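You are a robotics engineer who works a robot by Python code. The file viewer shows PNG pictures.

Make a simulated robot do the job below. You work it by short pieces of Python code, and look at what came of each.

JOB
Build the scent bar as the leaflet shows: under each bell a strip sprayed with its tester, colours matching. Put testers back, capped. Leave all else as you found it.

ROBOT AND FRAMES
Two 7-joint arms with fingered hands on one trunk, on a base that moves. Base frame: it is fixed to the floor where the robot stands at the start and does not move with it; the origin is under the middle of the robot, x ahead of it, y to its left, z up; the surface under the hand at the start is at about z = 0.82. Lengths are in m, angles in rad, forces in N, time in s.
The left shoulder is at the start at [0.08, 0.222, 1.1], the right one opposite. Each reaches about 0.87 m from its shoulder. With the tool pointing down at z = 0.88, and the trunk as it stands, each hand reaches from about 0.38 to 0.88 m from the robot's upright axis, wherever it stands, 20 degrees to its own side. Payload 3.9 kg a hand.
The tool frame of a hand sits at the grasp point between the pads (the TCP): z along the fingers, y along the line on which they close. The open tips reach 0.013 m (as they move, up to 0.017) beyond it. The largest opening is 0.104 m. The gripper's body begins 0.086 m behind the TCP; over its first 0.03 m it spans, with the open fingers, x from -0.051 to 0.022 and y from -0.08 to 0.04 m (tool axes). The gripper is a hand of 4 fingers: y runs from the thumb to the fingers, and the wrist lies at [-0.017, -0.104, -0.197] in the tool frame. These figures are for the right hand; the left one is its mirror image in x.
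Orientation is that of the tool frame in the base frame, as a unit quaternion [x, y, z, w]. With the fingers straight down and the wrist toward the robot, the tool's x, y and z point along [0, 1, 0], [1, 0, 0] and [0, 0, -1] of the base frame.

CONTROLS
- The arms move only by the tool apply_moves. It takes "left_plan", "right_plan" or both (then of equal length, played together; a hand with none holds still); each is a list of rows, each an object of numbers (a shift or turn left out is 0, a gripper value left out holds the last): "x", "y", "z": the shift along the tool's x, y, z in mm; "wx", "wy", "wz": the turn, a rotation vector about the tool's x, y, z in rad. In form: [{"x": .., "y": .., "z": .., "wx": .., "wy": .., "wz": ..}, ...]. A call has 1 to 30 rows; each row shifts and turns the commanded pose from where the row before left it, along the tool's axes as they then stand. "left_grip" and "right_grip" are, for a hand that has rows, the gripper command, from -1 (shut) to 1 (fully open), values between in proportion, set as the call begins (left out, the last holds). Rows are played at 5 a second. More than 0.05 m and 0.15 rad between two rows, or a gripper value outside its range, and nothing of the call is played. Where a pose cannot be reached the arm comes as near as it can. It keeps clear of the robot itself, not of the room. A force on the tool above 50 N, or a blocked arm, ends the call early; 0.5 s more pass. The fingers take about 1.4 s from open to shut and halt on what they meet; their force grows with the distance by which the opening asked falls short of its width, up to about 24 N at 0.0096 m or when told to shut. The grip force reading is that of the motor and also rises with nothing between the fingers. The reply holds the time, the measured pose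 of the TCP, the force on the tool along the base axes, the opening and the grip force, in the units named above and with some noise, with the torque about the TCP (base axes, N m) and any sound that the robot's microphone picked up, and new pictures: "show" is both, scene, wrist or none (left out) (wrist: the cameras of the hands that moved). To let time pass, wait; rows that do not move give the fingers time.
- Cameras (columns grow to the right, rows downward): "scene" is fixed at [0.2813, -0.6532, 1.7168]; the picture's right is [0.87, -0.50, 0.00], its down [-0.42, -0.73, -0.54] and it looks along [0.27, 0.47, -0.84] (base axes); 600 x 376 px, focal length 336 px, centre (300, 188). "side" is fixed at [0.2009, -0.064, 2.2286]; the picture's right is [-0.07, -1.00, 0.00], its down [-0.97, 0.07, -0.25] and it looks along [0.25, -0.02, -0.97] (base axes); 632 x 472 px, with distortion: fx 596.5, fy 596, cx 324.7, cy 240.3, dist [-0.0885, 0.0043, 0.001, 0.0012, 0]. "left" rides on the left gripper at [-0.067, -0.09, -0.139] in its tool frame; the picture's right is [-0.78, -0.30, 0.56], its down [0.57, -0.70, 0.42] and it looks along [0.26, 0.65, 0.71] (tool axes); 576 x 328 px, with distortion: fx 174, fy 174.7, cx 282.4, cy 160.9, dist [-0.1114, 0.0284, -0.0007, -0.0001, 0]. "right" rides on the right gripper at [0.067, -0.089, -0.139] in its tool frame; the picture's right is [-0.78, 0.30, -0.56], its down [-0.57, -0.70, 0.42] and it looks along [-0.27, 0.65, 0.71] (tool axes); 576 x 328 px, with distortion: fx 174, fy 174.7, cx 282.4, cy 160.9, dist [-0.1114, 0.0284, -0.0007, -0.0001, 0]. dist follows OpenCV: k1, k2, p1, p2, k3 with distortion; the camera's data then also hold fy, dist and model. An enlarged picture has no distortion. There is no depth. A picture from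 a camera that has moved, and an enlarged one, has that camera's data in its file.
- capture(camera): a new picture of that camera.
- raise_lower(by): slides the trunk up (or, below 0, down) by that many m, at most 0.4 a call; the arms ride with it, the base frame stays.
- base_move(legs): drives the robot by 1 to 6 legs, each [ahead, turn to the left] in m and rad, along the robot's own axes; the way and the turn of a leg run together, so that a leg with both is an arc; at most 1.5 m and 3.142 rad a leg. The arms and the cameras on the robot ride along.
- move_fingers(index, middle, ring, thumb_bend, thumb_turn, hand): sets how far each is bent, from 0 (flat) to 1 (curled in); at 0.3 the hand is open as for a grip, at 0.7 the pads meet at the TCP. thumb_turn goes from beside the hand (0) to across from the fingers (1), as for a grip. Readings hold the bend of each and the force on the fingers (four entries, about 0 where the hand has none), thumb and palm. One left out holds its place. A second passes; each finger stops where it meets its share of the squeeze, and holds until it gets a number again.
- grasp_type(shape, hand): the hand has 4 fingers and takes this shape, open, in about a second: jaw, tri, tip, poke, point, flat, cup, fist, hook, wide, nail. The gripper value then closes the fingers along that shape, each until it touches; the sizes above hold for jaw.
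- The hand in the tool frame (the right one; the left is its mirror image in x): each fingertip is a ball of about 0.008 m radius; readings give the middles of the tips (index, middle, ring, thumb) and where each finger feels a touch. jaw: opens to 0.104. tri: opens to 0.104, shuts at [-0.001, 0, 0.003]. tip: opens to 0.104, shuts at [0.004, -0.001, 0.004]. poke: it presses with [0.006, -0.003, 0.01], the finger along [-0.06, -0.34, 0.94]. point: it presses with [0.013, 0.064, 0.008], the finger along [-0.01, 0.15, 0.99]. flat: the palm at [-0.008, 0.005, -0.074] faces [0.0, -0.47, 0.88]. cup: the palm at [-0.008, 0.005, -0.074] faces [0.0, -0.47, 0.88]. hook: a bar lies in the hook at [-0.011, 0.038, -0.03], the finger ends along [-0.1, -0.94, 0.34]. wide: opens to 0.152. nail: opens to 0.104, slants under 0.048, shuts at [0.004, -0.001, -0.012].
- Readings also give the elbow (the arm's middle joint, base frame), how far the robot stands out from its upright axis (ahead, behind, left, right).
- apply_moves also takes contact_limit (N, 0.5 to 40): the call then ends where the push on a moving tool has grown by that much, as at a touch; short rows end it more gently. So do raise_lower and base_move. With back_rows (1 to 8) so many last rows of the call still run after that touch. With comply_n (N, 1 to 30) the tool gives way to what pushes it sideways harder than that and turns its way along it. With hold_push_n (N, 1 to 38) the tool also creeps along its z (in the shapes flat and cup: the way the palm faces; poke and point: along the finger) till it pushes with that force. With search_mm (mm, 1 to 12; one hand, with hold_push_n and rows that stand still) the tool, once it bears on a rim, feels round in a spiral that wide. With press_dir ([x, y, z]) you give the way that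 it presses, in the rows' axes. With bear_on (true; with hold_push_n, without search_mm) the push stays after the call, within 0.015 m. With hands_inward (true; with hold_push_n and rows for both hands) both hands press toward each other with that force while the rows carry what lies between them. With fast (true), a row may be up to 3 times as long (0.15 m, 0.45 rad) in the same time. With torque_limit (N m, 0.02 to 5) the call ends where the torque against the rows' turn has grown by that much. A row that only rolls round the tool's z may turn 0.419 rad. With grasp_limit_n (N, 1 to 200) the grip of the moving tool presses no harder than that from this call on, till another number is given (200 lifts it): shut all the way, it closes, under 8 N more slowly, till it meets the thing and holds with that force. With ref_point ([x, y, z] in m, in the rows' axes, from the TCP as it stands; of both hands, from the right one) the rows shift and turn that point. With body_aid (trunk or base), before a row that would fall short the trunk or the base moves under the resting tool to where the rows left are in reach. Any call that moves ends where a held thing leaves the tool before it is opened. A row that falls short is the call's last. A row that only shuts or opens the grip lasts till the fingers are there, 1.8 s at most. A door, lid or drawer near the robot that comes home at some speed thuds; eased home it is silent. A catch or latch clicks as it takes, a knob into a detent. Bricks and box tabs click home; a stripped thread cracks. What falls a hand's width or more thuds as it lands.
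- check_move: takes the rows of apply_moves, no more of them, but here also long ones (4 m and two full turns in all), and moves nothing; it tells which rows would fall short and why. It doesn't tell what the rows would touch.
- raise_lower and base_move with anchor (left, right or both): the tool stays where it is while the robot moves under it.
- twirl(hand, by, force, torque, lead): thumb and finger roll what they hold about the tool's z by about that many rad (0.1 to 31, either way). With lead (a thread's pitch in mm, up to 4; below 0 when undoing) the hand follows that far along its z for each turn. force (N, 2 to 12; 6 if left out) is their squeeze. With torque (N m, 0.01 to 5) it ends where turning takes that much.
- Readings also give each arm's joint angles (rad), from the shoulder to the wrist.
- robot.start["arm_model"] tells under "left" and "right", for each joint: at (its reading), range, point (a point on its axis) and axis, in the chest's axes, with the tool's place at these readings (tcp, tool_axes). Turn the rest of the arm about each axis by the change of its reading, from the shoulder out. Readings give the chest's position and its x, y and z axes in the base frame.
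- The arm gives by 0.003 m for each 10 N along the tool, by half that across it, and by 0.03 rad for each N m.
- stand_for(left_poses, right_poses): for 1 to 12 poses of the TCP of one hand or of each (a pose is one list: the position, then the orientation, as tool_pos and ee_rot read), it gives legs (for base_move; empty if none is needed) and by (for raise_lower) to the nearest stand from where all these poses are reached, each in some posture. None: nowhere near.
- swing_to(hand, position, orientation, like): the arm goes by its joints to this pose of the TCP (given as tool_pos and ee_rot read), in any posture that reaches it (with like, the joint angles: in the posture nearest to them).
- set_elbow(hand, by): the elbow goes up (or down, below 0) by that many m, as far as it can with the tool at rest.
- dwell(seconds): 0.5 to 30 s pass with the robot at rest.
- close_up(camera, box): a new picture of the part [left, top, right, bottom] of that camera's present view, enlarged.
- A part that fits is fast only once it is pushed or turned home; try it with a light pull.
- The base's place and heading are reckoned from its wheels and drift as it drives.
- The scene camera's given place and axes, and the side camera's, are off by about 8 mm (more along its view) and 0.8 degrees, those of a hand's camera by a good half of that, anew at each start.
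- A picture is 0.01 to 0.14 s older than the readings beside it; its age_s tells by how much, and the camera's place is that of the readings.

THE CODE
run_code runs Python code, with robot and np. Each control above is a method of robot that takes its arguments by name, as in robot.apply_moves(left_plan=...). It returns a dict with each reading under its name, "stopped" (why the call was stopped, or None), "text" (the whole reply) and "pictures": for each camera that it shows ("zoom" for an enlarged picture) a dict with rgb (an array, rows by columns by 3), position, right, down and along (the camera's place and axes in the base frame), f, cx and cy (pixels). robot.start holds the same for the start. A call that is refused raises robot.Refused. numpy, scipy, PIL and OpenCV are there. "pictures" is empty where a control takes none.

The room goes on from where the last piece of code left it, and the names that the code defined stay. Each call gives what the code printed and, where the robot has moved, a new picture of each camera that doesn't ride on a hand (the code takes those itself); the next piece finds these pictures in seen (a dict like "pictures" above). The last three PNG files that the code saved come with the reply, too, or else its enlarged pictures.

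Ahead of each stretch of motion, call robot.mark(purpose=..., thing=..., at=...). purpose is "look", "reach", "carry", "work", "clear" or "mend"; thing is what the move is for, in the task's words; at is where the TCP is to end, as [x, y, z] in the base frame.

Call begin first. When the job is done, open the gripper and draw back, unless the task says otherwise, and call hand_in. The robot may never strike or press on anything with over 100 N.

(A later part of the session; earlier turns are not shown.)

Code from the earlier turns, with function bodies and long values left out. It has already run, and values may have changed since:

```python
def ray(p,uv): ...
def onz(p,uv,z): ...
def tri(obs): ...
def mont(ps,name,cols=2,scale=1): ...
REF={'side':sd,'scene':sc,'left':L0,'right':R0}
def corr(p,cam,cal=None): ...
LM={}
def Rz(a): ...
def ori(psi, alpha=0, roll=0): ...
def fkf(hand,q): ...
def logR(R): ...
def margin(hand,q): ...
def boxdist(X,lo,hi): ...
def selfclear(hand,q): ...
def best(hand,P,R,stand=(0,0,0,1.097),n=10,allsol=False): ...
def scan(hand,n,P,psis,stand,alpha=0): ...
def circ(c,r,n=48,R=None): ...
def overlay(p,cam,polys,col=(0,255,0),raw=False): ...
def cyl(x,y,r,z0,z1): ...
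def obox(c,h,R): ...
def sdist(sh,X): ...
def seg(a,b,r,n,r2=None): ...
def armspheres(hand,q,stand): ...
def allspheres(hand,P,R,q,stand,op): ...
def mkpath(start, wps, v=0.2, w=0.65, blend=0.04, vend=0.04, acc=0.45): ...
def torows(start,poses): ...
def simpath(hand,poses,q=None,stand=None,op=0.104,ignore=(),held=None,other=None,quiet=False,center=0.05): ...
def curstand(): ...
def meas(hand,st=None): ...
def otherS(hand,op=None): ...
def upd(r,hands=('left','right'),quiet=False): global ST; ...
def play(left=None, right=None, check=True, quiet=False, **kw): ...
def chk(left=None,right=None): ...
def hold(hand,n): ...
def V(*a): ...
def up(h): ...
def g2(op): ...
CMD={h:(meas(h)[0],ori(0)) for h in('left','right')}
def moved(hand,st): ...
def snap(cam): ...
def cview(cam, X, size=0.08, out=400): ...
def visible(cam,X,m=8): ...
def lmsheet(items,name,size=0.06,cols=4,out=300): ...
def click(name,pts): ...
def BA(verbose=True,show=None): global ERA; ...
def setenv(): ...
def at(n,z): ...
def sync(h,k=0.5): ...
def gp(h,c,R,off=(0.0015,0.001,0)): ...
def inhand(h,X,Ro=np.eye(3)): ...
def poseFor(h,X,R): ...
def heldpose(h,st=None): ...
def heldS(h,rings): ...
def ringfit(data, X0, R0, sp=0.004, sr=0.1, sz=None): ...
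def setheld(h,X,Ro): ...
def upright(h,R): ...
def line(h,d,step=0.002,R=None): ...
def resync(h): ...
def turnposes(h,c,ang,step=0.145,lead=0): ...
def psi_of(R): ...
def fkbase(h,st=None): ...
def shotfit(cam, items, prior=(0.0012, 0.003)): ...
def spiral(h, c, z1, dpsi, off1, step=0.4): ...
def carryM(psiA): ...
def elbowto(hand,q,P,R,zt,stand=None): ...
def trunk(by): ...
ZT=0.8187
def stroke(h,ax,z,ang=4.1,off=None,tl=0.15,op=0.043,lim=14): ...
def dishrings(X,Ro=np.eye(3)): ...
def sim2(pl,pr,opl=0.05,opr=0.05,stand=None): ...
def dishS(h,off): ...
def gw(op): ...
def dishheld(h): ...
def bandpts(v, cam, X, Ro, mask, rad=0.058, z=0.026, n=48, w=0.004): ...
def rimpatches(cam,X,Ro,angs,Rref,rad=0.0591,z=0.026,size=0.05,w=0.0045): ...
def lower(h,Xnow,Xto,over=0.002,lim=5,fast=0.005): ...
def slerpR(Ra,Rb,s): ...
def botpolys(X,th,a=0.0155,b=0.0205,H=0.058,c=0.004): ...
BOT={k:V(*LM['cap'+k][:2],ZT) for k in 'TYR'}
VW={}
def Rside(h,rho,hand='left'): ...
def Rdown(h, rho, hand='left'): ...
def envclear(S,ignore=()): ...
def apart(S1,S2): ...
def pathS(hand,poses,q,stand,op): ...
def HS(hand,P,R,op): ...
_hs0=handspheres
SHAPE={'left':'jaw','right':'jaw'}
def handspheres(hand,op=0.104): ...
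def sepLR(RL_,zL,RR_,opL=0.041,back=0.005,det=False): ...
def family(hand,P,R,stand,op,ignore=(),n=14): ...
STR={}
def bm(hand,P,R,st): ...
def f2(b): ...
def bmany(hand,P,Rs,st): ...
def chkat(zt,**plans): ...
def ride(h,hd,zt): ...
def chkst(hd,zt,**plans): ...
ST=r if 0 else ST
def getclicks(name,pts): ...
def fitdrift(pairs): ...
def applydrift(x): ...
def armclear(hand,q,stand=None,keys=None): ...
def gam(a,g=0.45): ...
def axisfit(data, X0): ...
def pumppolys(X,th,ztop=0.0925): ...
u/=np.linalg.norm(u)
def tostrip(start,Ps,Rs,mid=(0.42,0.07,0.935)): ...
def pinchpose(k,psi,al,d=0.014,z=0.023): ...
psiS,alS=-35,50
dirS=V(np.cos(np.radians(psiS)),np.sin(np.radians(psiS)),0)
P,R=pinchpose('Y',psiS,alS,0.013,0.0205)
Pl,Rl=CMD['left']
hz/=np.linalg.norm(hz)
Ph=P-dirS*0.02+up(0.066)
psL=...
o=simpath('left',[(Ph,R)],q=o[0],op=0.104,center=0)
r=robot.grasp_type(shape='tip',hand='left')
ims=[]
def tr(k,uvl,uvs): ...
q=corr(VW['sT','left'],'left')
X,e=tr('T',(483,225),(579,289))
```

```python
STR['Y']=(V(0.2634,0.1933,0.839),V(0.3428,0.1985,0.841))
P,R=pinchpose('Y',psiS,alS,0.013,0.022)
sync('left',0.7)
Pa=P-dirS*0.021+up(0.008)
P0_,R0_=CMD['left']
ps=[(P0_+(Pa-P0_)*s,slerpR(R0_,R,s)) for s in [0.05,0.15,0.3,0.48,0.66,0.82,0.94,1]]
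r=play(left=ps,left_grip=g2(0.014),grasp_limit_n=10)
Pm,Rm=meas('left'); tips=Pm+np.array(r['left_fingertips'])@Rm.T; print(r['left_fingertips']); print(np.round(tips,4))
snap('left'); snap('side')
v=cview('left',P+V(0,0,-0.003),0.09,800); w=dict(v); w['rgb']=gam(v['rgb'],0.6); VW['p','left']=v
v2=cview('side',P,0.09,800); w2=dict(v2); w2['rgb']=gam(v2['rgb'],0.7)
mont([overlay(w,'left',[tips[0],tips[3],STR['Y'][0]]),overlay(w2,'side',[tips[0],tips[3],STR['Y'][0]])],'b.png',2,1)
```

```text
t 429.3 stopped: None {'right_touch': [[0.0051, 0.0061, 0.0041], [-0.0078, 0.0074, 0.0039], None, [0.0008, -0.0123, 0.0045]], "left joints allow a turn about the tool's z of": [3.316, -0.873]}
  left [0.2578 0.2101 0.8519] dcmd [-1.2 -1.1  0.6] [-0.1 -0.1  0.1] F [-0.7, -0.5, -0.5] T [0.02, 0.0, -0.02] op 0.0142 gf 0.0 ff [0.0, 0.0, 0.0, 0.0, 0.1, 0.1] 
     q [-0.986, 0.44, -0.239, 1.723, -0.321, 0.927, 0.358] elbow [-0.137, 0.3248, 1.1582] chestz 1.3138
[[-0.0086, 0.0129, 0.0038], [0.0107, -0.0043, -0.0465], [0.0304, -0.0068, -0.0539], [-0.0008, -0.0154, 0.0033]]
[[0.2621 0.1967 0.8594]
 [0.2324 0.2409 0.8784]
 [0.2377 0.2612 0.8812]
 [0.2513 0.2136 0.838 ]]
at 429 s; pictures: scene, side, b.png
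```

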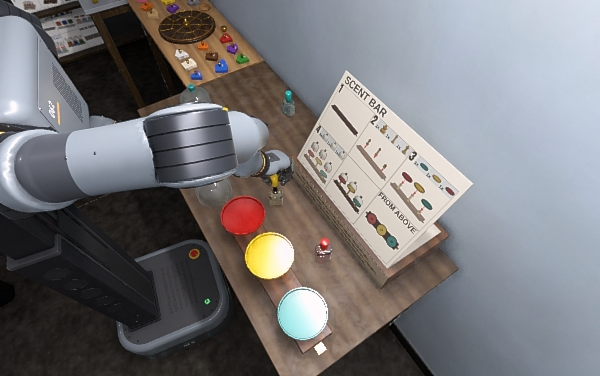

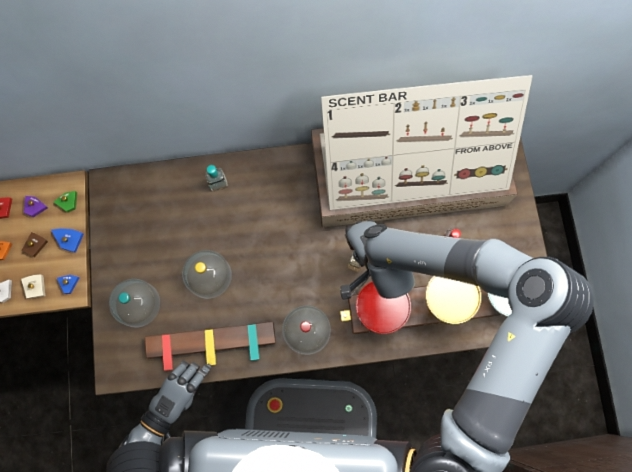

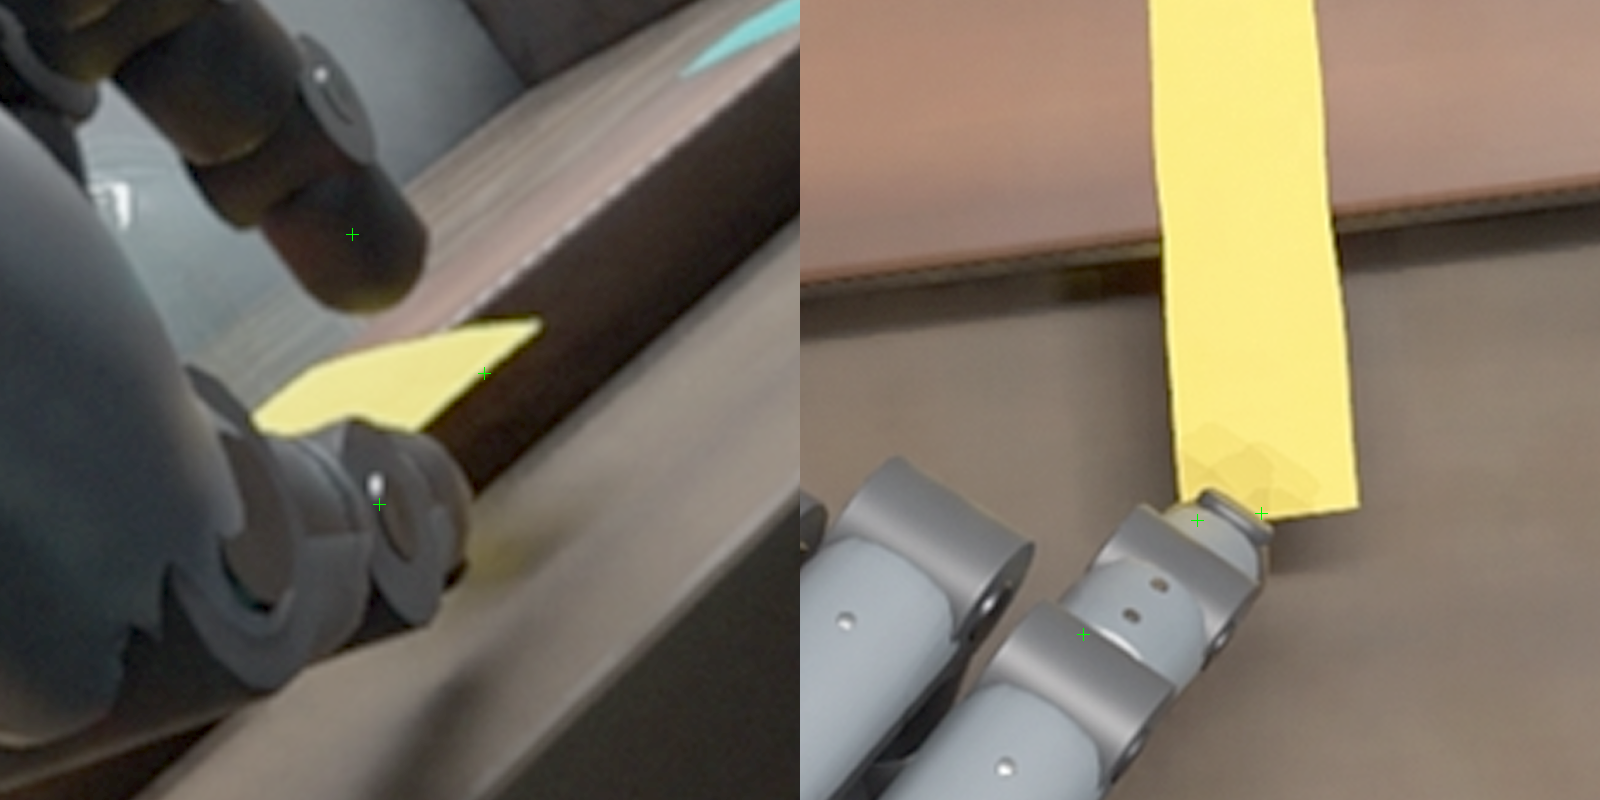

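```python
def pinchpose2(k,psi,al,phi=-22,d=0.013,z=0.0225):
    uu=STR[k][1]-STR[k][0]; uu[2]=0; uu/=np.linalg.norm(uu)
    R=ori(psi,al,0)@Rz(np.radians(phi)); X=STR[k][0]+uu*d; X[2]=ZT+z
    return X-R@V(-0.0045,-0.001,0.0035),R
tl=np.array(r['left_fingertips'])
for psi,al,phi in [(-35,50,-22),(-35,52,-15),(-40,52,-25)]:
    P,R=pinchpose2('Y',psi,al,phi)
    t=P+tl@R.T; print(np.round(t[[0,3]]-[*STR['Y'][0][:2],ZT],4))
    dS=V(np.cos(np.radians(psi)),np.sin(np.radians(psi)),0)
    ps=mkpath(CMD['left'],[(P-dS*0.019,R),(P,R)],v=0.08,blend=0.005)
    o=simpath('left',ps,op=0.014,center=0); chk(left=ps)
```

```text
[[ 0.0216 -0.0034  0.0334]
 [ 0.004   0.0048  0.0113]]
left rows 5 ikerr 0.000 margin 0.13 self 0.043 dq 0.04 elbowz 1.15 [(1, 'rail', 4, 'hand'), (4, 'table', 3, 'hand')] q [-1.    0.3  -0.27  1.77 -0.2   0.76  0.49]
check: every row is in reach
[[ 0.0203 -0.0047  0.0337]
 [ 0.0053  0.0061  0.0109]]
left rows 4 ikerr 0.000 margin 0.16 self 0.054 dq 0.05 elbowz 1.14 [(3, 'rail', 3, 'hand'), (3, 'table', 2, 'hand')] q [-0.96  0.33 -0.27  1.72 -0.22  0.85  0.44]
check: every row is in reach
[[ 0.0213 -0.0033  0.0336]
 [ 0.0042  0.0046  0.0111]]
left rows 5 ikerr 0.000 margin 0.16 self 0.055 dq 0.06 elbowz 1.14 [(0, 'rail', 4, 'hand'), (3, 'table', 3, 'hand')] q [-0.96  0.36 -0.28  1.73 -0.18  0.81  0.55]
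check: every row is in reach
at 429 s; pictures: scene, side
```

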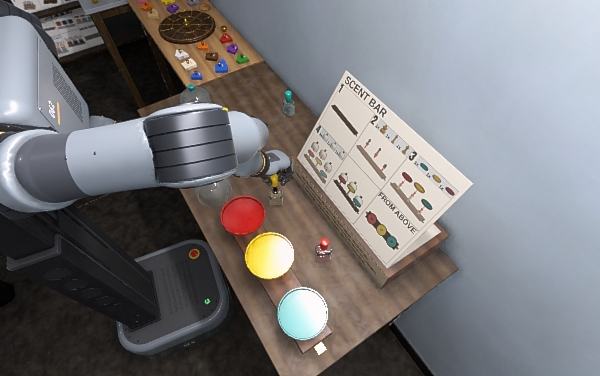

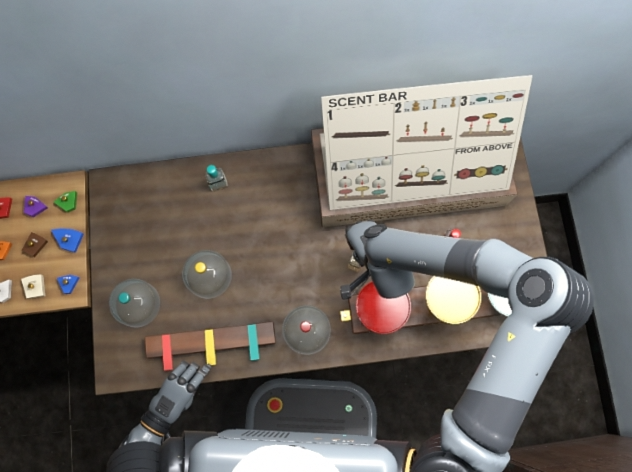

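```python
P,R=pinchpose2('Y',-35,50,-22,0.014,0.0218)
sync('left',0.8)
ps=mkpath(CMD['left'],[(P-dirS*0.02,R)],v=0.08,blend=0.005)
ps+=[(P-dirS*x,R) for x in (0.015,0.01,0.005,0.0)]
r=play(left=ps,contact_limit=4)
def striplook():
    Pm,Rm=meas('left'); tips=Pm+np.array(ST['left_fingertips'])@Rm.T; print(np.round(tips[[0,3]],4))
    snap('left'); snap('side')
    X=Pm+Rm@V(0,0,0.015)
    v=cview('left',X,0.1,800); w=dict(v); w['rgb']=gam(v['rgb'],0.6); VW['p','left']=v
    v2=cview('side',X,0.12,800); w2=dict(v2); w2['rgb']=gam(v2['rgb'],0.7); VW['p','side']=v2
    mont([overlay(w,'left',[tips[0],tips[3]]),overlay(w2,'side',[tips[0],tips[3]])],'b.png',2,1)
striplook()
```

```text
t 431.4 stopped: None {'left_touch': [None, None, None, [0.0051, -0.0172, 0.012]], 'right_touch': [[0.0051, 0.0066, 0.0037], [-0.0081, 0.0067, 0.0035], None, [0.0015, -0.0125, 0.0035]], "left joints allow a turn about the tool's z of": [3.665, -0.698]}
  left [0.2776 0.2005 0.8409] dcmd [ 0.2  0.7 -1.3] [ 0.1 -0.1 -0. ] F [0.3, 0.5, 1.4] T [0.03, 0.02, -0.03] op 0.0142 gf 0.0 ff [0.0, 0.0, 0.0, 0.1, 1.2, 0.0] 
     q [-0.995, 0.302, -0.271, 1.766, -0.19, 0.757, 0.489] elbow [-0.1445, 0.2839, 1.1469] chestz 1.3138
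[[0.2866 0.1915 0.8508]
 [0.2686 0.1989 0.8281]]
at 431 s; pictures: scene, side, b.png
```

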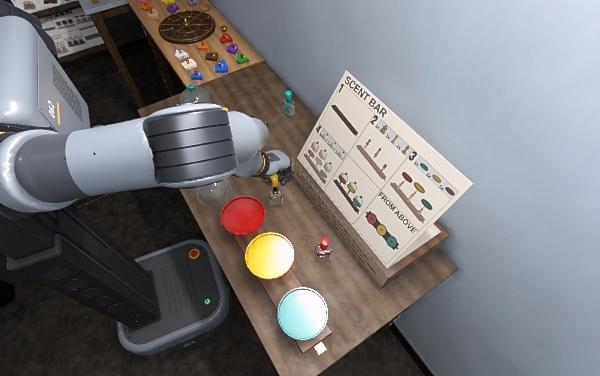

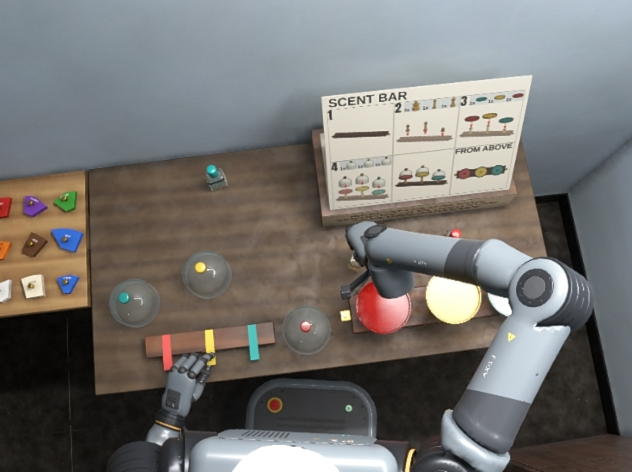

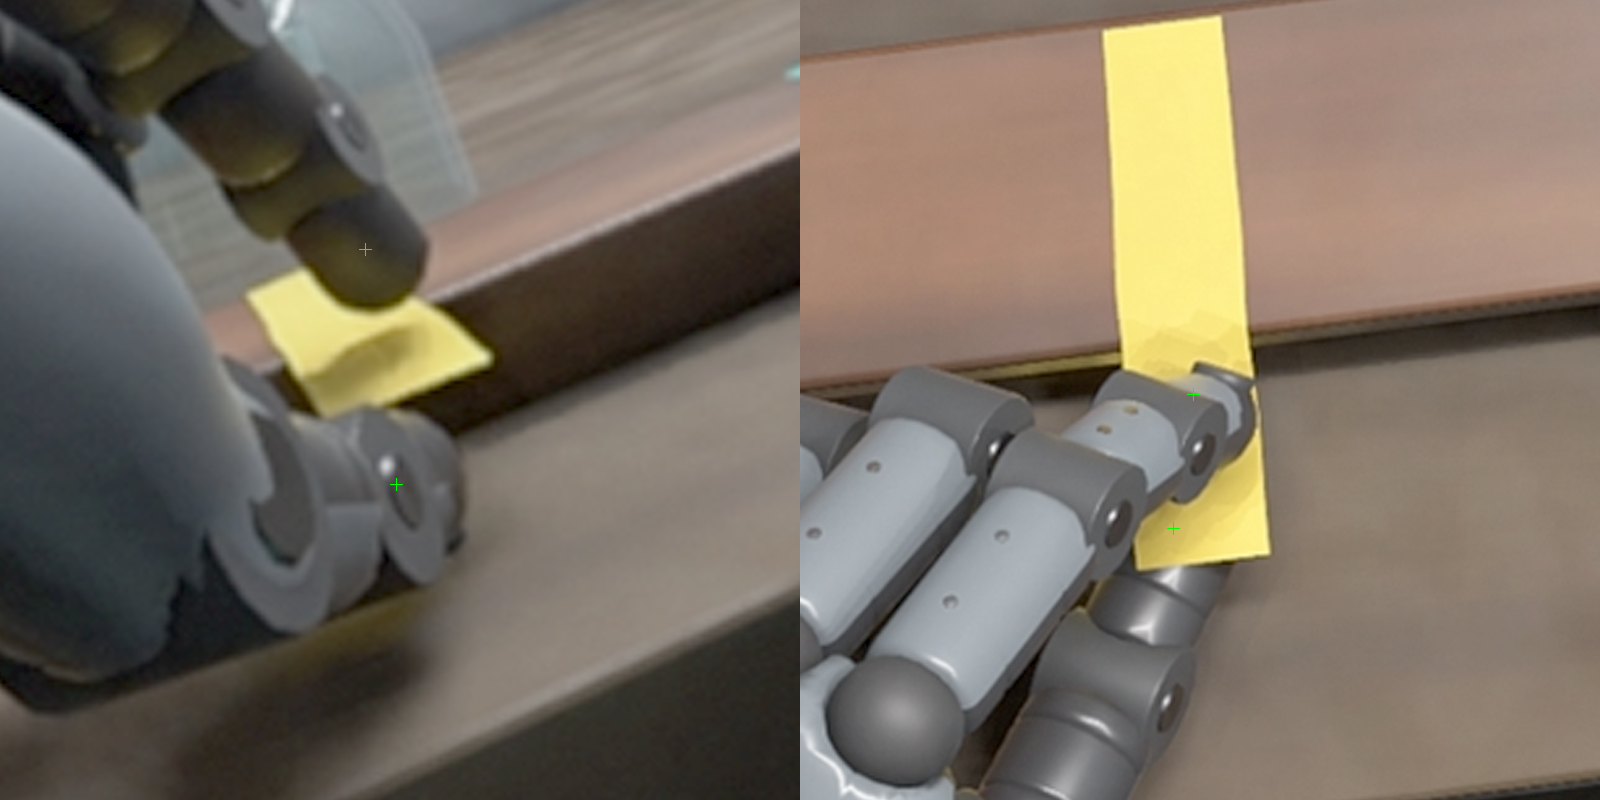

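```python
P,R=CMD['left']
r=play(left=[(P+V(0,0.0012,0.0008),R)]+[(P+V(0,0.0015,0.0012),R)]*4,left_grip=-1,grasp_limit_n=9)
print(r['left_fingertips'],r.get('left_touch'))
striplook()
```

```text
t 432.8 stopped: None {'left_mean force': [-0.05, -0.19, 0.24], 'right_mean force': [-0.14, 0.11, -0.39], 'right_touch': [[0.0052, 0.0079, 0.0042], [-0.0077, 0.0074, 0.004], None, [0.001, -0.012, 0.0029]], "left joints allow a turn about the tool's z of": [3.665, -0.698]}
  left [0.277  0.2018 0.8424] dcmd [-0.4  0.5 -1. ] [ 0.1 -0.1 -0. ] F [10.5, -5.5, 14.7] T [-0.04, -0.03, 0.06] op 0.0 gf 9.2 ff [0.0, 0.0, 0.0, 0.0, 0.0, 0.0] 
     q [-0.998, 0.304, -0.269, 1.77, -0.19, 0.759, 0.49] elbow [-0.1436, 0.2855, 1.1492] chestz 1.3138
[[-0.0071, 0.0044, 0.0036], [0.0109, -0.0034, -0.0475], [0.0303, -0.0068, -0.0562], [0.0016, -0.007, 0.0025]] None
[[0.28   0.1937 0.8452]
 [0.2742 0.2024 0.8354]]
at 435 s; pictures: scene, side, b.png
```

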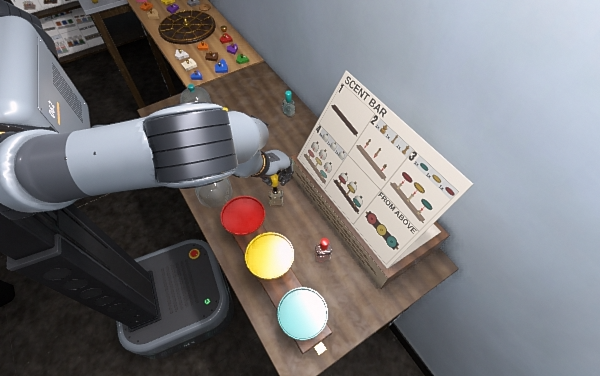

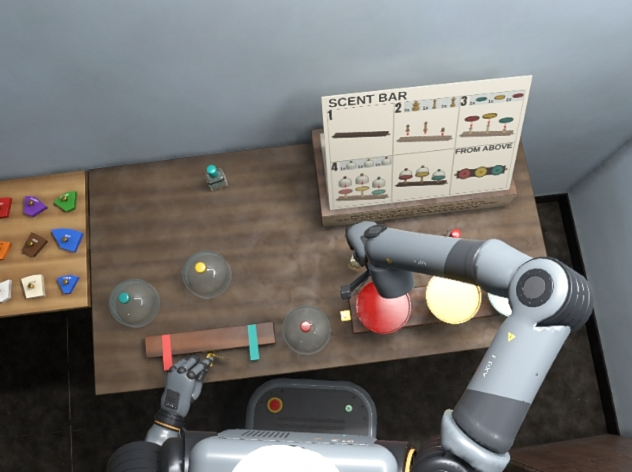

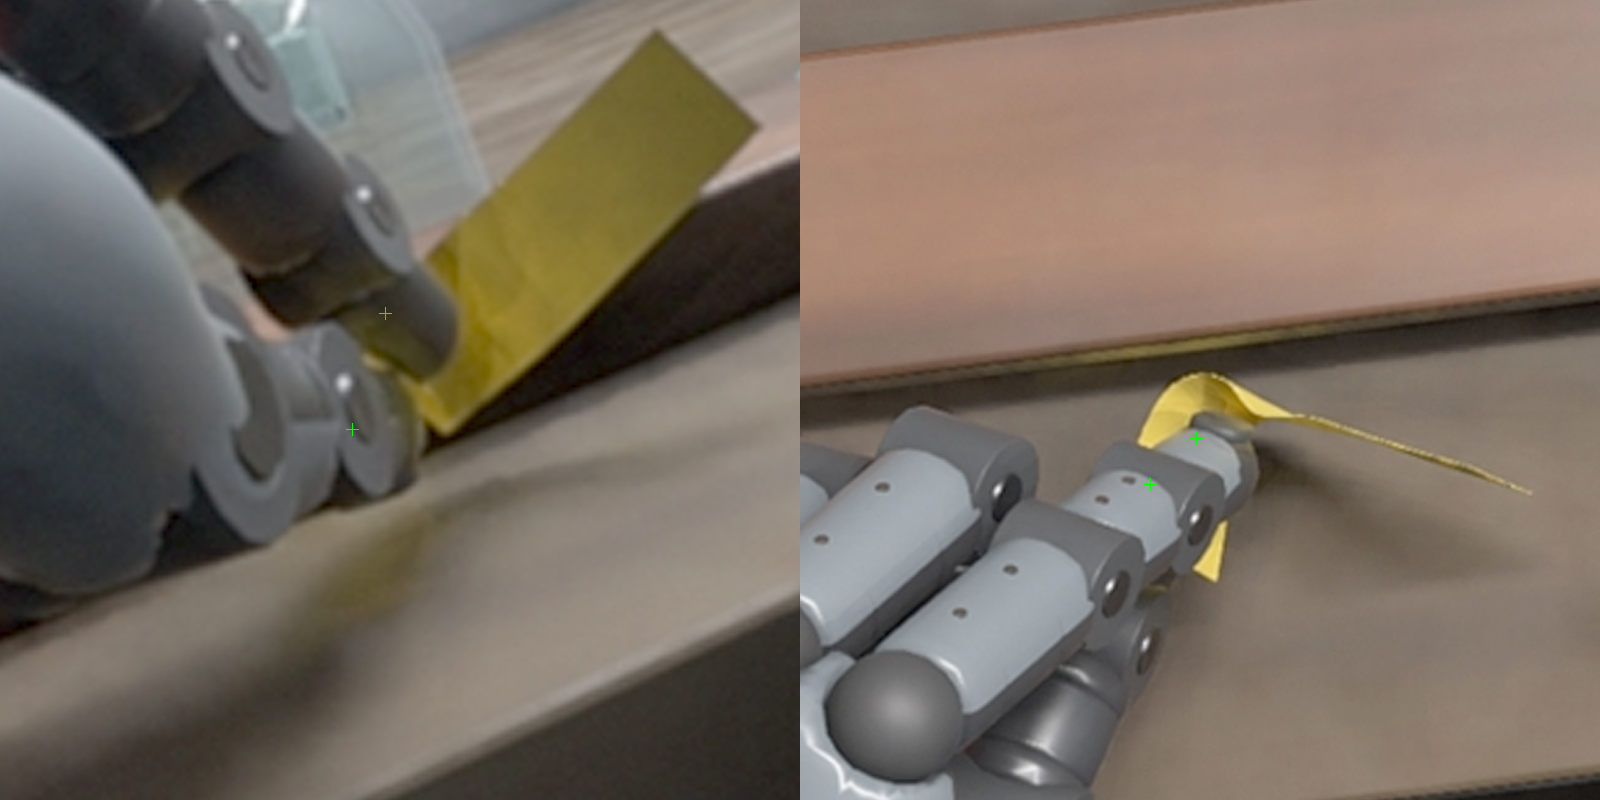

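```python
Pm,Rm=meas('left'); X=Pm+Rm@V(-0.015,0,0.015)
ims=[]
for i in range(3):
    p=robot.capture(camera='left')
    v=cview('left',X,0.13,500); ims.append(gam(v['rgb'],0.6))
    print(p['text'][:200])
for i in range(3):
    v=cview('side',X,0.13,500); ims.append(gam(v['rgb'],0.7))
mont(ims,'b.png',3,1)
```

```text
taken
taken
taken
at 435 s; pictures: b.png
```

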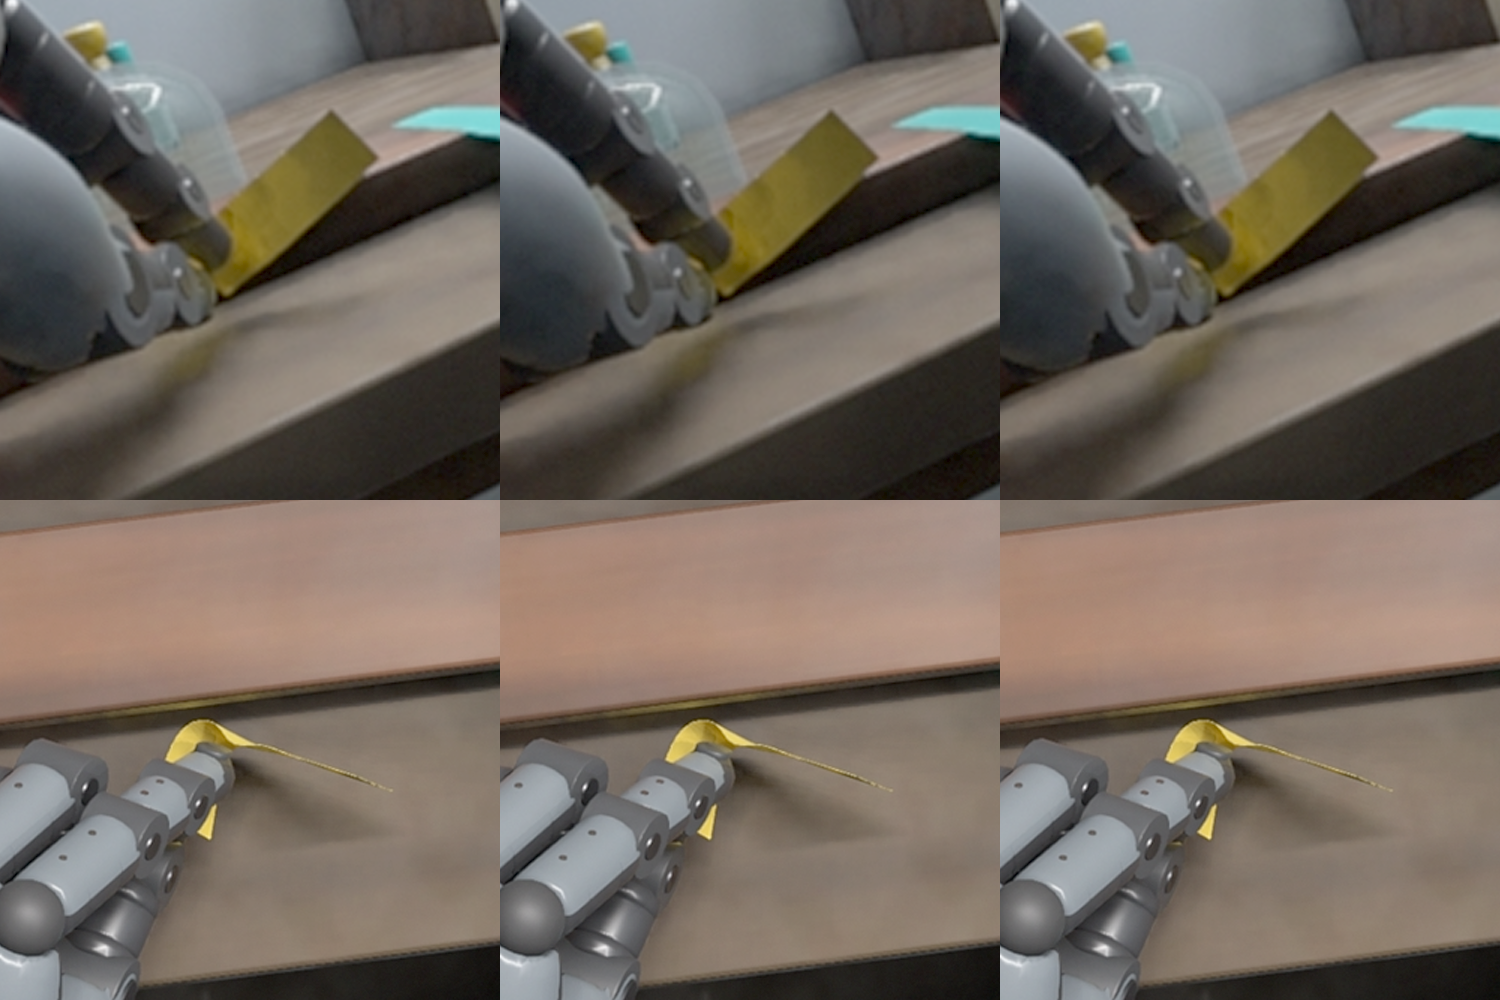

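```python
robot.mark(purpose='carry',thing='yellow strip',at=[0.51,-0.10,0.93])
P,R=CMD['left']
r=play(left=[(P+V(0.002,0,0.006),R),(P+V(0.006,0,0.016),R),(P+V(0.012,0,0.026),R),(P+V(0.016,0,0.032),R)])
print(r['left_fingertips'],r.get('left_touch'))
r=play(left=hold('left',3),left_grip=-1,grasp_limit_n=3)
print(r['left_fingertips'],r.get('left_touch'))
striplook()
```

```text
t 435.7 stopped: None {'right_touch': [[0.0048, 0.0063, 0.0042], [-0.0086, 0.0067, 0.003], None, [0.0001, -0.0116, 0.004]], "left joints allow a turn about the tool's z of": [3.84, -0.524]}
  left [0.2931 0.2018 0.8736] dcmd [-0.3  0.5 -1.8] [0.2 0.  0. ] F [0.3, 0.4, -0.6] T [-0.02, -0.03, 0.0] op 0.0 gf 8.9 ff [0.0, 0.0, 0.0, 0.1, 0.0, 0.1] 
     q [-1.031, 0.326, -0.255, 1.894, -0.204, 0.675, 0.529] elbow [-0.1476, 0.2911, 1.157] chestz 1.3138
[[-0.0068, 0.0034, 0.0038], [0.011, -0.0024, -0.0567], [0.0298, -0.0055, -0.0645], [0.0038, -0.0067, 0.0034]] None
t 437.3 stopped: None {'left_mean force': [-0.32, 0.23, -0.08], 'right_mean force': [0.01, 0.14, 0.25], 'right_touch': [[0.0048, 0.0056, 0.0046], [-0.0089, 0.0077, 0.0038], None, [-0.0002, -0.0123, 0.004]], "left joints allow a turn about the tool's z of": [3.84, -0.524]}
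  left [0.2929 0.2018 0.8736] dcmd [-0.5  0.5 -1.8] [ 0.1 -0.1 -0.1] F [-0.4, -0.1, -0.8] T [0.01, -0.01, -0.01] op 0.0 gf 3.4 ff [0.0, 0.0, 0.0, 0.1, 0.1, 0.0] 
     q [-1.031, 0.326, -0.257, 1.892, -0.202, 0.677, 0.529] elbow [-0.1499, 0.2891, 1.1544] chestz 1.3138
[[-0.0074, 0.002, 0.0047], [0.0109, -0.003, -0.0543], [0.03, -0.0059, -0.0622], [0.0035, -0.008, 0.003]] None
[[0.2948 0.193  0.8741]
 [0.2903 0.2039 0.865 ]]
at 439 s; pictures: scene, side, b.png
```

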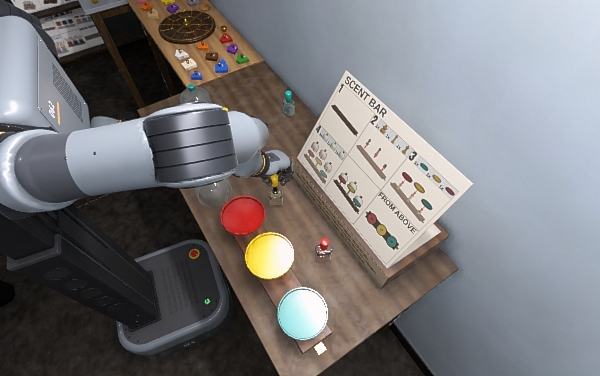

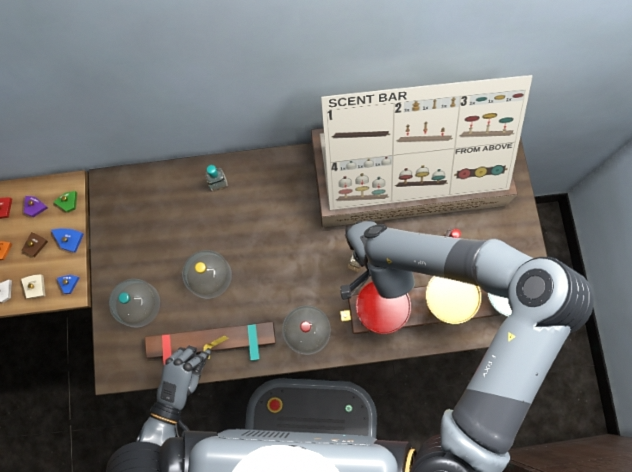

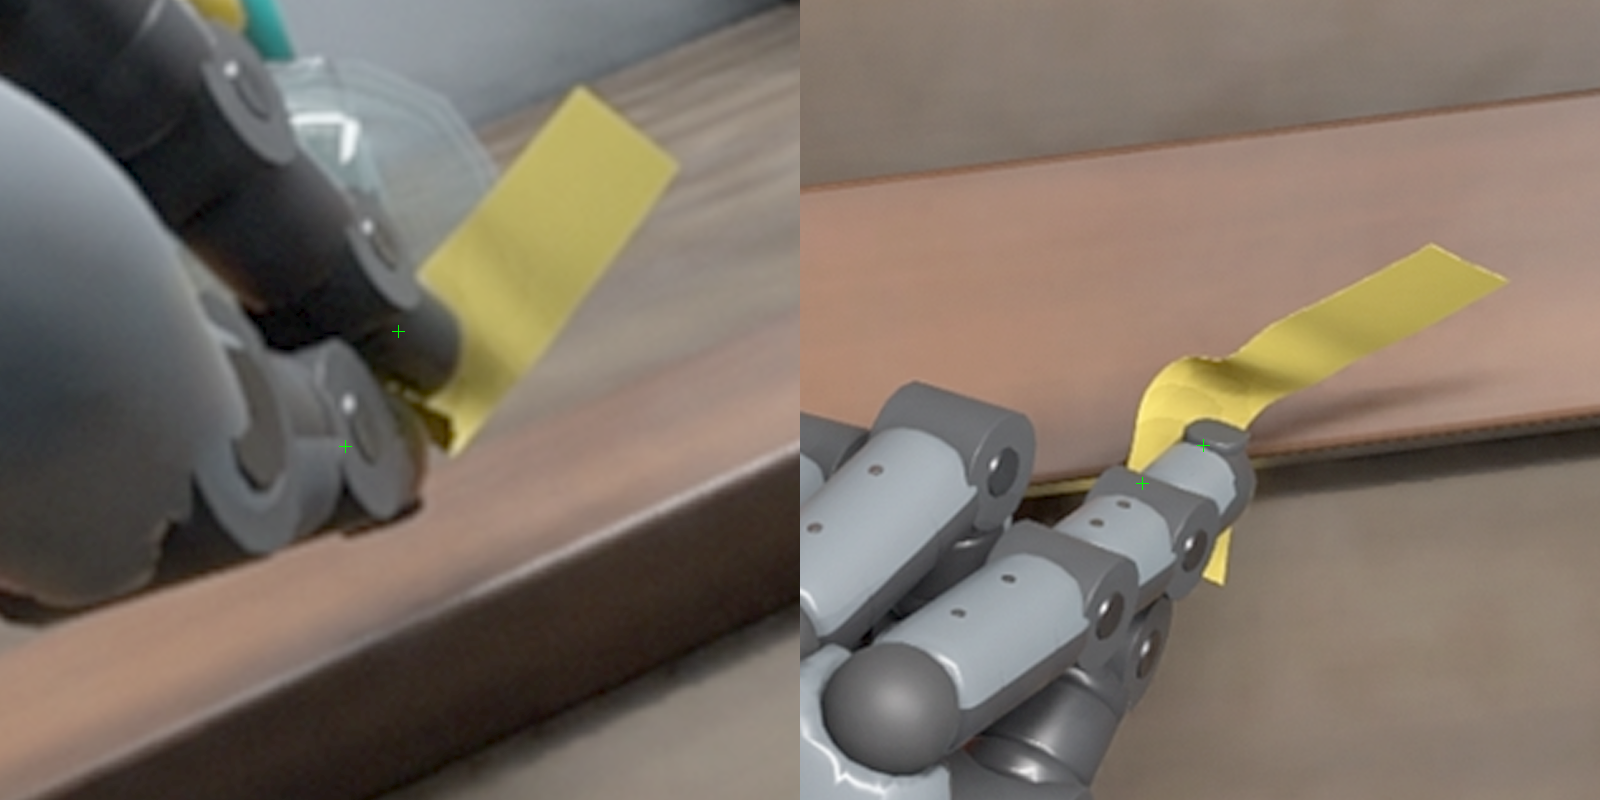

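```python
def tr2(uvl,uvs,a='left',b='side'): return tri([(corr(VW['p',a],a),uvl),(corr(VW['p',b],b),uvs)])
Pm,Rm=meas('left')
A1,e1=tr2((583,86),(631,245)); A2,e2=tr2((679,166),(708,281)); print(A1,A2,e1,e2,np.linalg.norm(A1-A2))
# points along the two long edges, from the planes through each edge in both views
def edge(uv1,uv2,uw1,uw2):
    o1,d1=ray(corr(VW['p','left'],'left'),uv1); _,d2=ray(corr(VW['p','left'],'left'),uv2); n1=np.cross(d1,d2)
    o2,d3=ray(corr(VW['p','side'],'side'),uw1); _,d4=ray(corr(VW['p','side'],'side'),uw2); n2=np.cross(d3,d4)
    t=np.cross(n1,n2); t/=np.linalg.norm(t); return t
t1=edge((583,86),(418,275),(631,245),(478,323)); t2=edge((679,166),(490,410),(708,281),(470,400))
t1*=np.sign(t1@(A1-Pm)); t2*=np.sign(t2@(A1-Pm)); print(t1,t2)
t=(t1+t2)/np.linalg.norm(t1+t2); nrm=np.cross(t,A1-A2); nrm/=np.linalg.norm(nrm); print('normal',nrm)
E=(A1+A2)/2
print('tool: end',Rm.T@(E-Pm),'dir',Rm.T@t,'normal',Rm.T@nrm)
SH_={'end':Rm.T@(E-Pm),'t':Rm.T@t,'n':Rm.T@nrm}
```

```text
[0.3206 0.1556 0.8899] [0.3162 0.1473 0.8754] [np.float64(0.0004902427934943336), np.float64(0.0004902427934943678)] [np.float64(0.0001635053483747294), np.float64(0.00016350534837474188)] 0.01733495602194855
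[ 0.3256 -0.8718  0.366 ] [ 0.313  -0.865   0.3921]
normal [-0.9111 -0.1713  0.375 ]
tool: end [-0.0392  0.0262  0.0323] dir [-0.78    0.5266  0.3382] normal [-0.5671 -0.366  -0.7379]
at 439 s; pictures: none, as the robot has not moved
```

```python
robot.mark(purpose='reach',thing='yellow tester pump',at=[0.445,-0.128,0.925])
r=robot.move_fingers(ring=0.42,hand='right'); upd(r,('right',))
print(r['right_fingertips'],r.get('right_touch'),r['right_bend'])
RING=np.array(r['right_fingertips'][2])
for c in ('scene','right'): snap(c)
Pm,Rm=meas('right')
ims=[]
for cam in ('scene','right'):
    v=cview(cam,BOT['Y']+up(0.11),0.13,600); VW['Y',cam]=v; w=dict(v); w['rgb']=gam(v['rgb'],0.6); ims.append(overlay(w,cam,pumppolys(BOT['Y'],68,0.095)+[Pm+Rm@RING]))
mont(ims,'b.png',2,1)
```

```text
t 440.8 stopped: None {'left_mean force': [0.0, 0.04, 0.29], 'right_mean force': [0.13, -0.03, -0.06], 'right_touch': [[0.005, 0.0072, 0.004], [-0.009, 0.0072, 0.0042], None, [0.0, -0.0115, 0.0038]]}
  right [ 0.4901 -0.1541  0.9473] dcmd [ 1.  -0.5 -1.3] [-0.1  0.  -0.2] F [0.1, 0.1, -0.1] T [-0.05, -0.02, 0.01] op 0.0153 gf 9.3 ff [4.5, 5.3, 0.0, 0.0, 8.7, 0.1] 
     q [1.819, 0.904, -2.197, 1.939, -2.457, 0.525, -1.478] elbow [0.3014, -0.3751, 1.4241] chestz 1.3138
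[[0.0076, 0.0111, 0.0034], [-0.0105, 0.0113, 0.004], [-0.0318, 0.0126, -0.0005], [-0.0002, -0.0187, 0.005]] [[0.005, 0.0072, 0.004], [-0.009, 0.0072, 0.0042], None, [0.0, -0.0115, 0.0038]] [0.67, 0.67, 0.66, 0.66, 1.0]
at 441 s; pictures: scene, side, b.png
```

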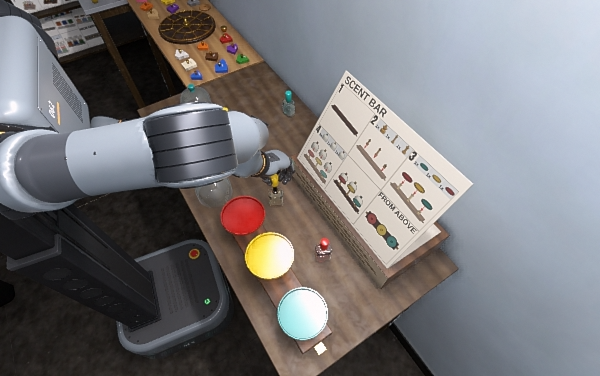

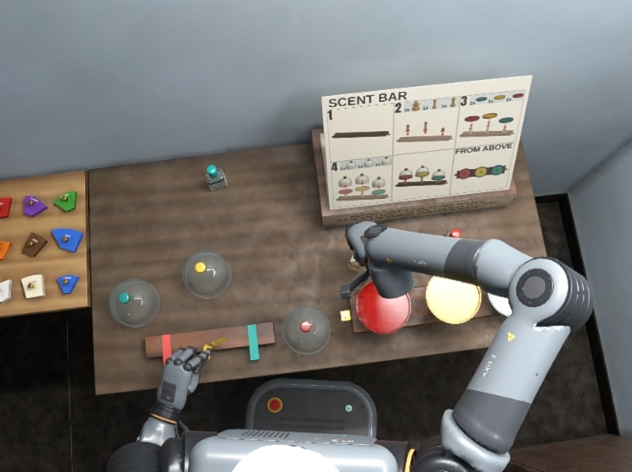

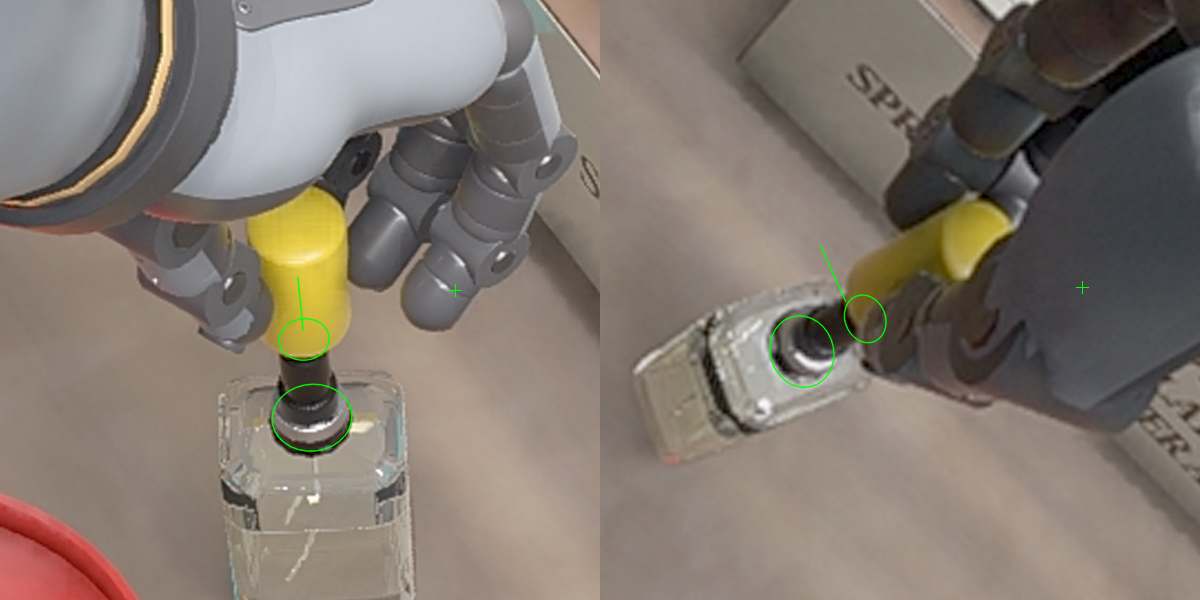

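```python
_hs1=handspheres
def handspheres(hand,op=0.104):
    X,r=_hs0(hand,op); X=X.copy(); s=1 if hand=='left' else -1
    curl=np.array([(0.033,-0.005,-0.052),(0.033,0.003,-0.044),(0.034,0.012,-0.038),(0.034,0.022,-0.036),(0.035,0.028,-0.042),(0.035,0.028,-0.055),(0.036,0.027,-0.068),(0.037,0.025,-0.08)])
    if SHAPE[hand] in('tri','tip'): X[16:24]=curl*V(s,1,1)
    if SHAPE[hand]=='tip': X[8:16]=(curl+V(-0.022,0,0.004))*V(s,1,1)
    if SHAPE[hand]=='ringout': X[16:24]=_hs0(hand,0.075)[0][16:24]
    return X,r
SHAPE['left']='tip'
def stripS(sh):
    w=np.cross(sh['n'],sh['t']); X=[sh['end']-sh['t']*d+w*b for d in (0,0.012,0.024,0.036,0.048) for b in(-0.008,0.008)]
    return np.array(X),np.full(len(X),0.002)
def presentsearch(B,n,sh,RP,dist=0.04,back=0.02,top=12):
    nd=V(np.cos(np.radians(n)),np.sin(np.radians(n)),0); Xt=V(B[0],B[1],ZT+0.0905)+nd*dist
    c=sh['end']-sh['t']*back; out=[]; SS=stripS(sh)
    for psi in range(-170,-20,10):
        for al in range(0,70,10):
            for ro in range(-50,51,10):
                R=ori(psi,al,ro); f=abs((R@sh['n'])@nd)
                if f<0.8: continue
                P=Xt-R@c; S=HS('left',P,R,0.0); S2=(np.vstack([S[0],P+SS[0]@R.T]),np.concatenate([S[1],SS[1]]))
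                # fingers must stay behind the strip
                if ((P+R@V(-0.004,0,0.004))-Xt)@nd<-0.005: continue
                e,k=envclear(S2); a=min(apart(S2,x) for x in RP)
                out.append((min(e,a,0.025)+0.02*f,psi,al,ro,round(f,2),round(e,3),k,round(a,3),P,R))
    out.sort(key=lambda o:-o[0]); return out[:top]
RP=[]
for shp,ring,psi in (('ringout',V(-0.034,0.043,0.001),10),('jaw',V(-0.032,0.0126,0),30)):
    SHAPE['right']=shp; Rr=ori(psi,0,0)
    for z in (0.0,0.02): RP.append(HS('right',BOT['Y']+up(0.095+0.003+z)-Rr@ring,Rr,0.015))
SHAPE['right']='jaw'
res=presentsearch(BOT['Y'],68,SH_,RP,top=25)
for o_ in res: print(o_[1:8],np.round(o_[8],3),np.round(o_[9]@SH_['t'],2))
```

```text
(-170, 30, 50, np.float64(0.97), np.float64(0.014), 'leaflet', np.float64(0.012)) [ 0.528 -0.118  0.936] [-0.7   0.36 -0.62]
(-160, 40, 50, np.float64(0.96), np.float64(0.016), 'botY', np.float64(0.01)) [ 0.53  -0.116  0.933] [-0.78  0.32 -0.55]
(-160, 30, 50, np.float64(0.99), np.float64(0.015), 'botY', np.float64(0.009)) [ 0.527 -0.113  0.936] [-0.75  0.24 -0.62]
(-160, 30, 40, np.float64(1.0), np.float64(0.018), 'botY', np.float64(0.008)) [ 0.529 -0.118  0.935] [-0.79  0.33 -0.52]
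(-160, 40, 40, np.float64(0.99), np.float64(0.008), 'leaflet', np.float64(0.009)) [ 0.532 -0.12   0.932] [-0.81  0.4  -0.44]
(-150, 50, 50, np.float64(0.95), np.float64(0.016), 'botY', np.float64(0.008)) [ 0.533 -0.114  0.93 ] [-0.84  0.26 -0.48]
(-150, 50, 40, np.float64(0.98), np.float64(0.015), 'wall', np.float64(0.007)) [ 0.534 -0.117  0.928] [-0.88  0.32 -0.36]
(-150, 40, 50, np.float64(0.97), np.float64(0.014), 'botY', np.float64(0.007)) [ 0.53  -0.111  0.933] [-0.82  0.18 -0.55]
(-150, 40, 40, np.float64(0.99), np.float64(0.017), 'botY', np.float64(0.006)) [ 0.532 -0.114  0.932] [-0.86  0.25 -0.44]
(-170, 20, 50, np.float64(0.99), np.float64(0.015), 'botY', np.float64(0.006)) [ 0.524 -0.115  0.939] [-0.67  0.28 -0.69]
(-150, 30, 50, np.float64(0.98), np.float64(0.013), 'botY', np.float64(0.006)) [ 0.526 -0.109  0.936] [-0.78  0.1  -0.62]
(-140, 60, 50, np.float64(0.92), np.float64(0.012), 'lbox', np.float64(0.007)) [ 0.534 -0.111  0.927] [-0.89  0.19 -0.41]
(-150, 40, 30, np.float64(1.0), np.float64(0.019), 'leaflet', np.float64(0.005)) [ 0.533 -0.118  0.929] [-0.9   0.31 -0.32]
(-150, 50, 30, np.float64(0.99), np.float64(0.007), 'leaflet', np.float64(0.005)) [ 0.536 -0.119  0.925] [-0.9   0.37 -0.23]
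(-150, 30, 40, np.float64(0.99), np.float64(0.016), 'botY', np.float64(0.005)) [ 0.528 -0.113  0.935] [-0.83  0.19 -0.52]
(-140, 60, 40, np.float64(0.95), np.float64(0.008), 'lbox', np.float64(0.006)) [ 0.536 -0.113  0.924] [-0.93  0.24 -0.28]
(-140, 50, 50, np.float64(0.95), np.float64(0.014), 'botY', np.float64(0.005)) [ 0.531 -0.108  0.93 ] [-0.87  0.11 -0.48]
(-160, 30, 30, np.float64(0.99), np.float64(0.004), 'leaflet', np.float64(0.006)) [ 0.53  -0.122  0.933] [-0.81  0.41 -0.42]
(-140, 40, 50, np.float64(0.96), np.float64(0.013), 'botY', np.float64(0.005)) [ 0.528 -0.106  0.933] [-0.84  0.03 -0.55]
(-140, 50, 40, np.float64(0.97), np.float64(0.016), 'botY', np.float64(0.004)) [ 0.533 -0.111  0.928] [-0.92  0.17 -0.36]
(-150, 30, 30, np.float64(0.98), np.float64(0.019), 'botY', np.float64(0.003)) [ 0.53  -0.117  0.933] [-0.87  0.26 -0.42]
(-150, 40, 20, np.float64(0.99), np.float64(0.004), 'leaflet', np.float64(0.003)) [ 0.535 -0.12   0.926] [-0.92  0.35 -0.19]
(-140, 50, 30, np.float64(0.98), np.float64(0.016), 'lbox', np.float64(0.003)) [ 0.535 -0.113  0.925] [-0.95  0.2  -0.23]
(-170, 20, 40, np.float64(0.99), np.float64(0.019), 'botY', np.float64(0.003)) [ 0.525 -0.12   0.939] [-0.69  0.4  -0.61]
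(-140, 40, 40, np.float64(0.97), np.float64(0.015), 'botY', np.float64(0.004)) [ 0.53  -0.109  0.932] [-0.89  0.1  -0.44]
at 441 s; pictures: none, as the robot has not moved
```

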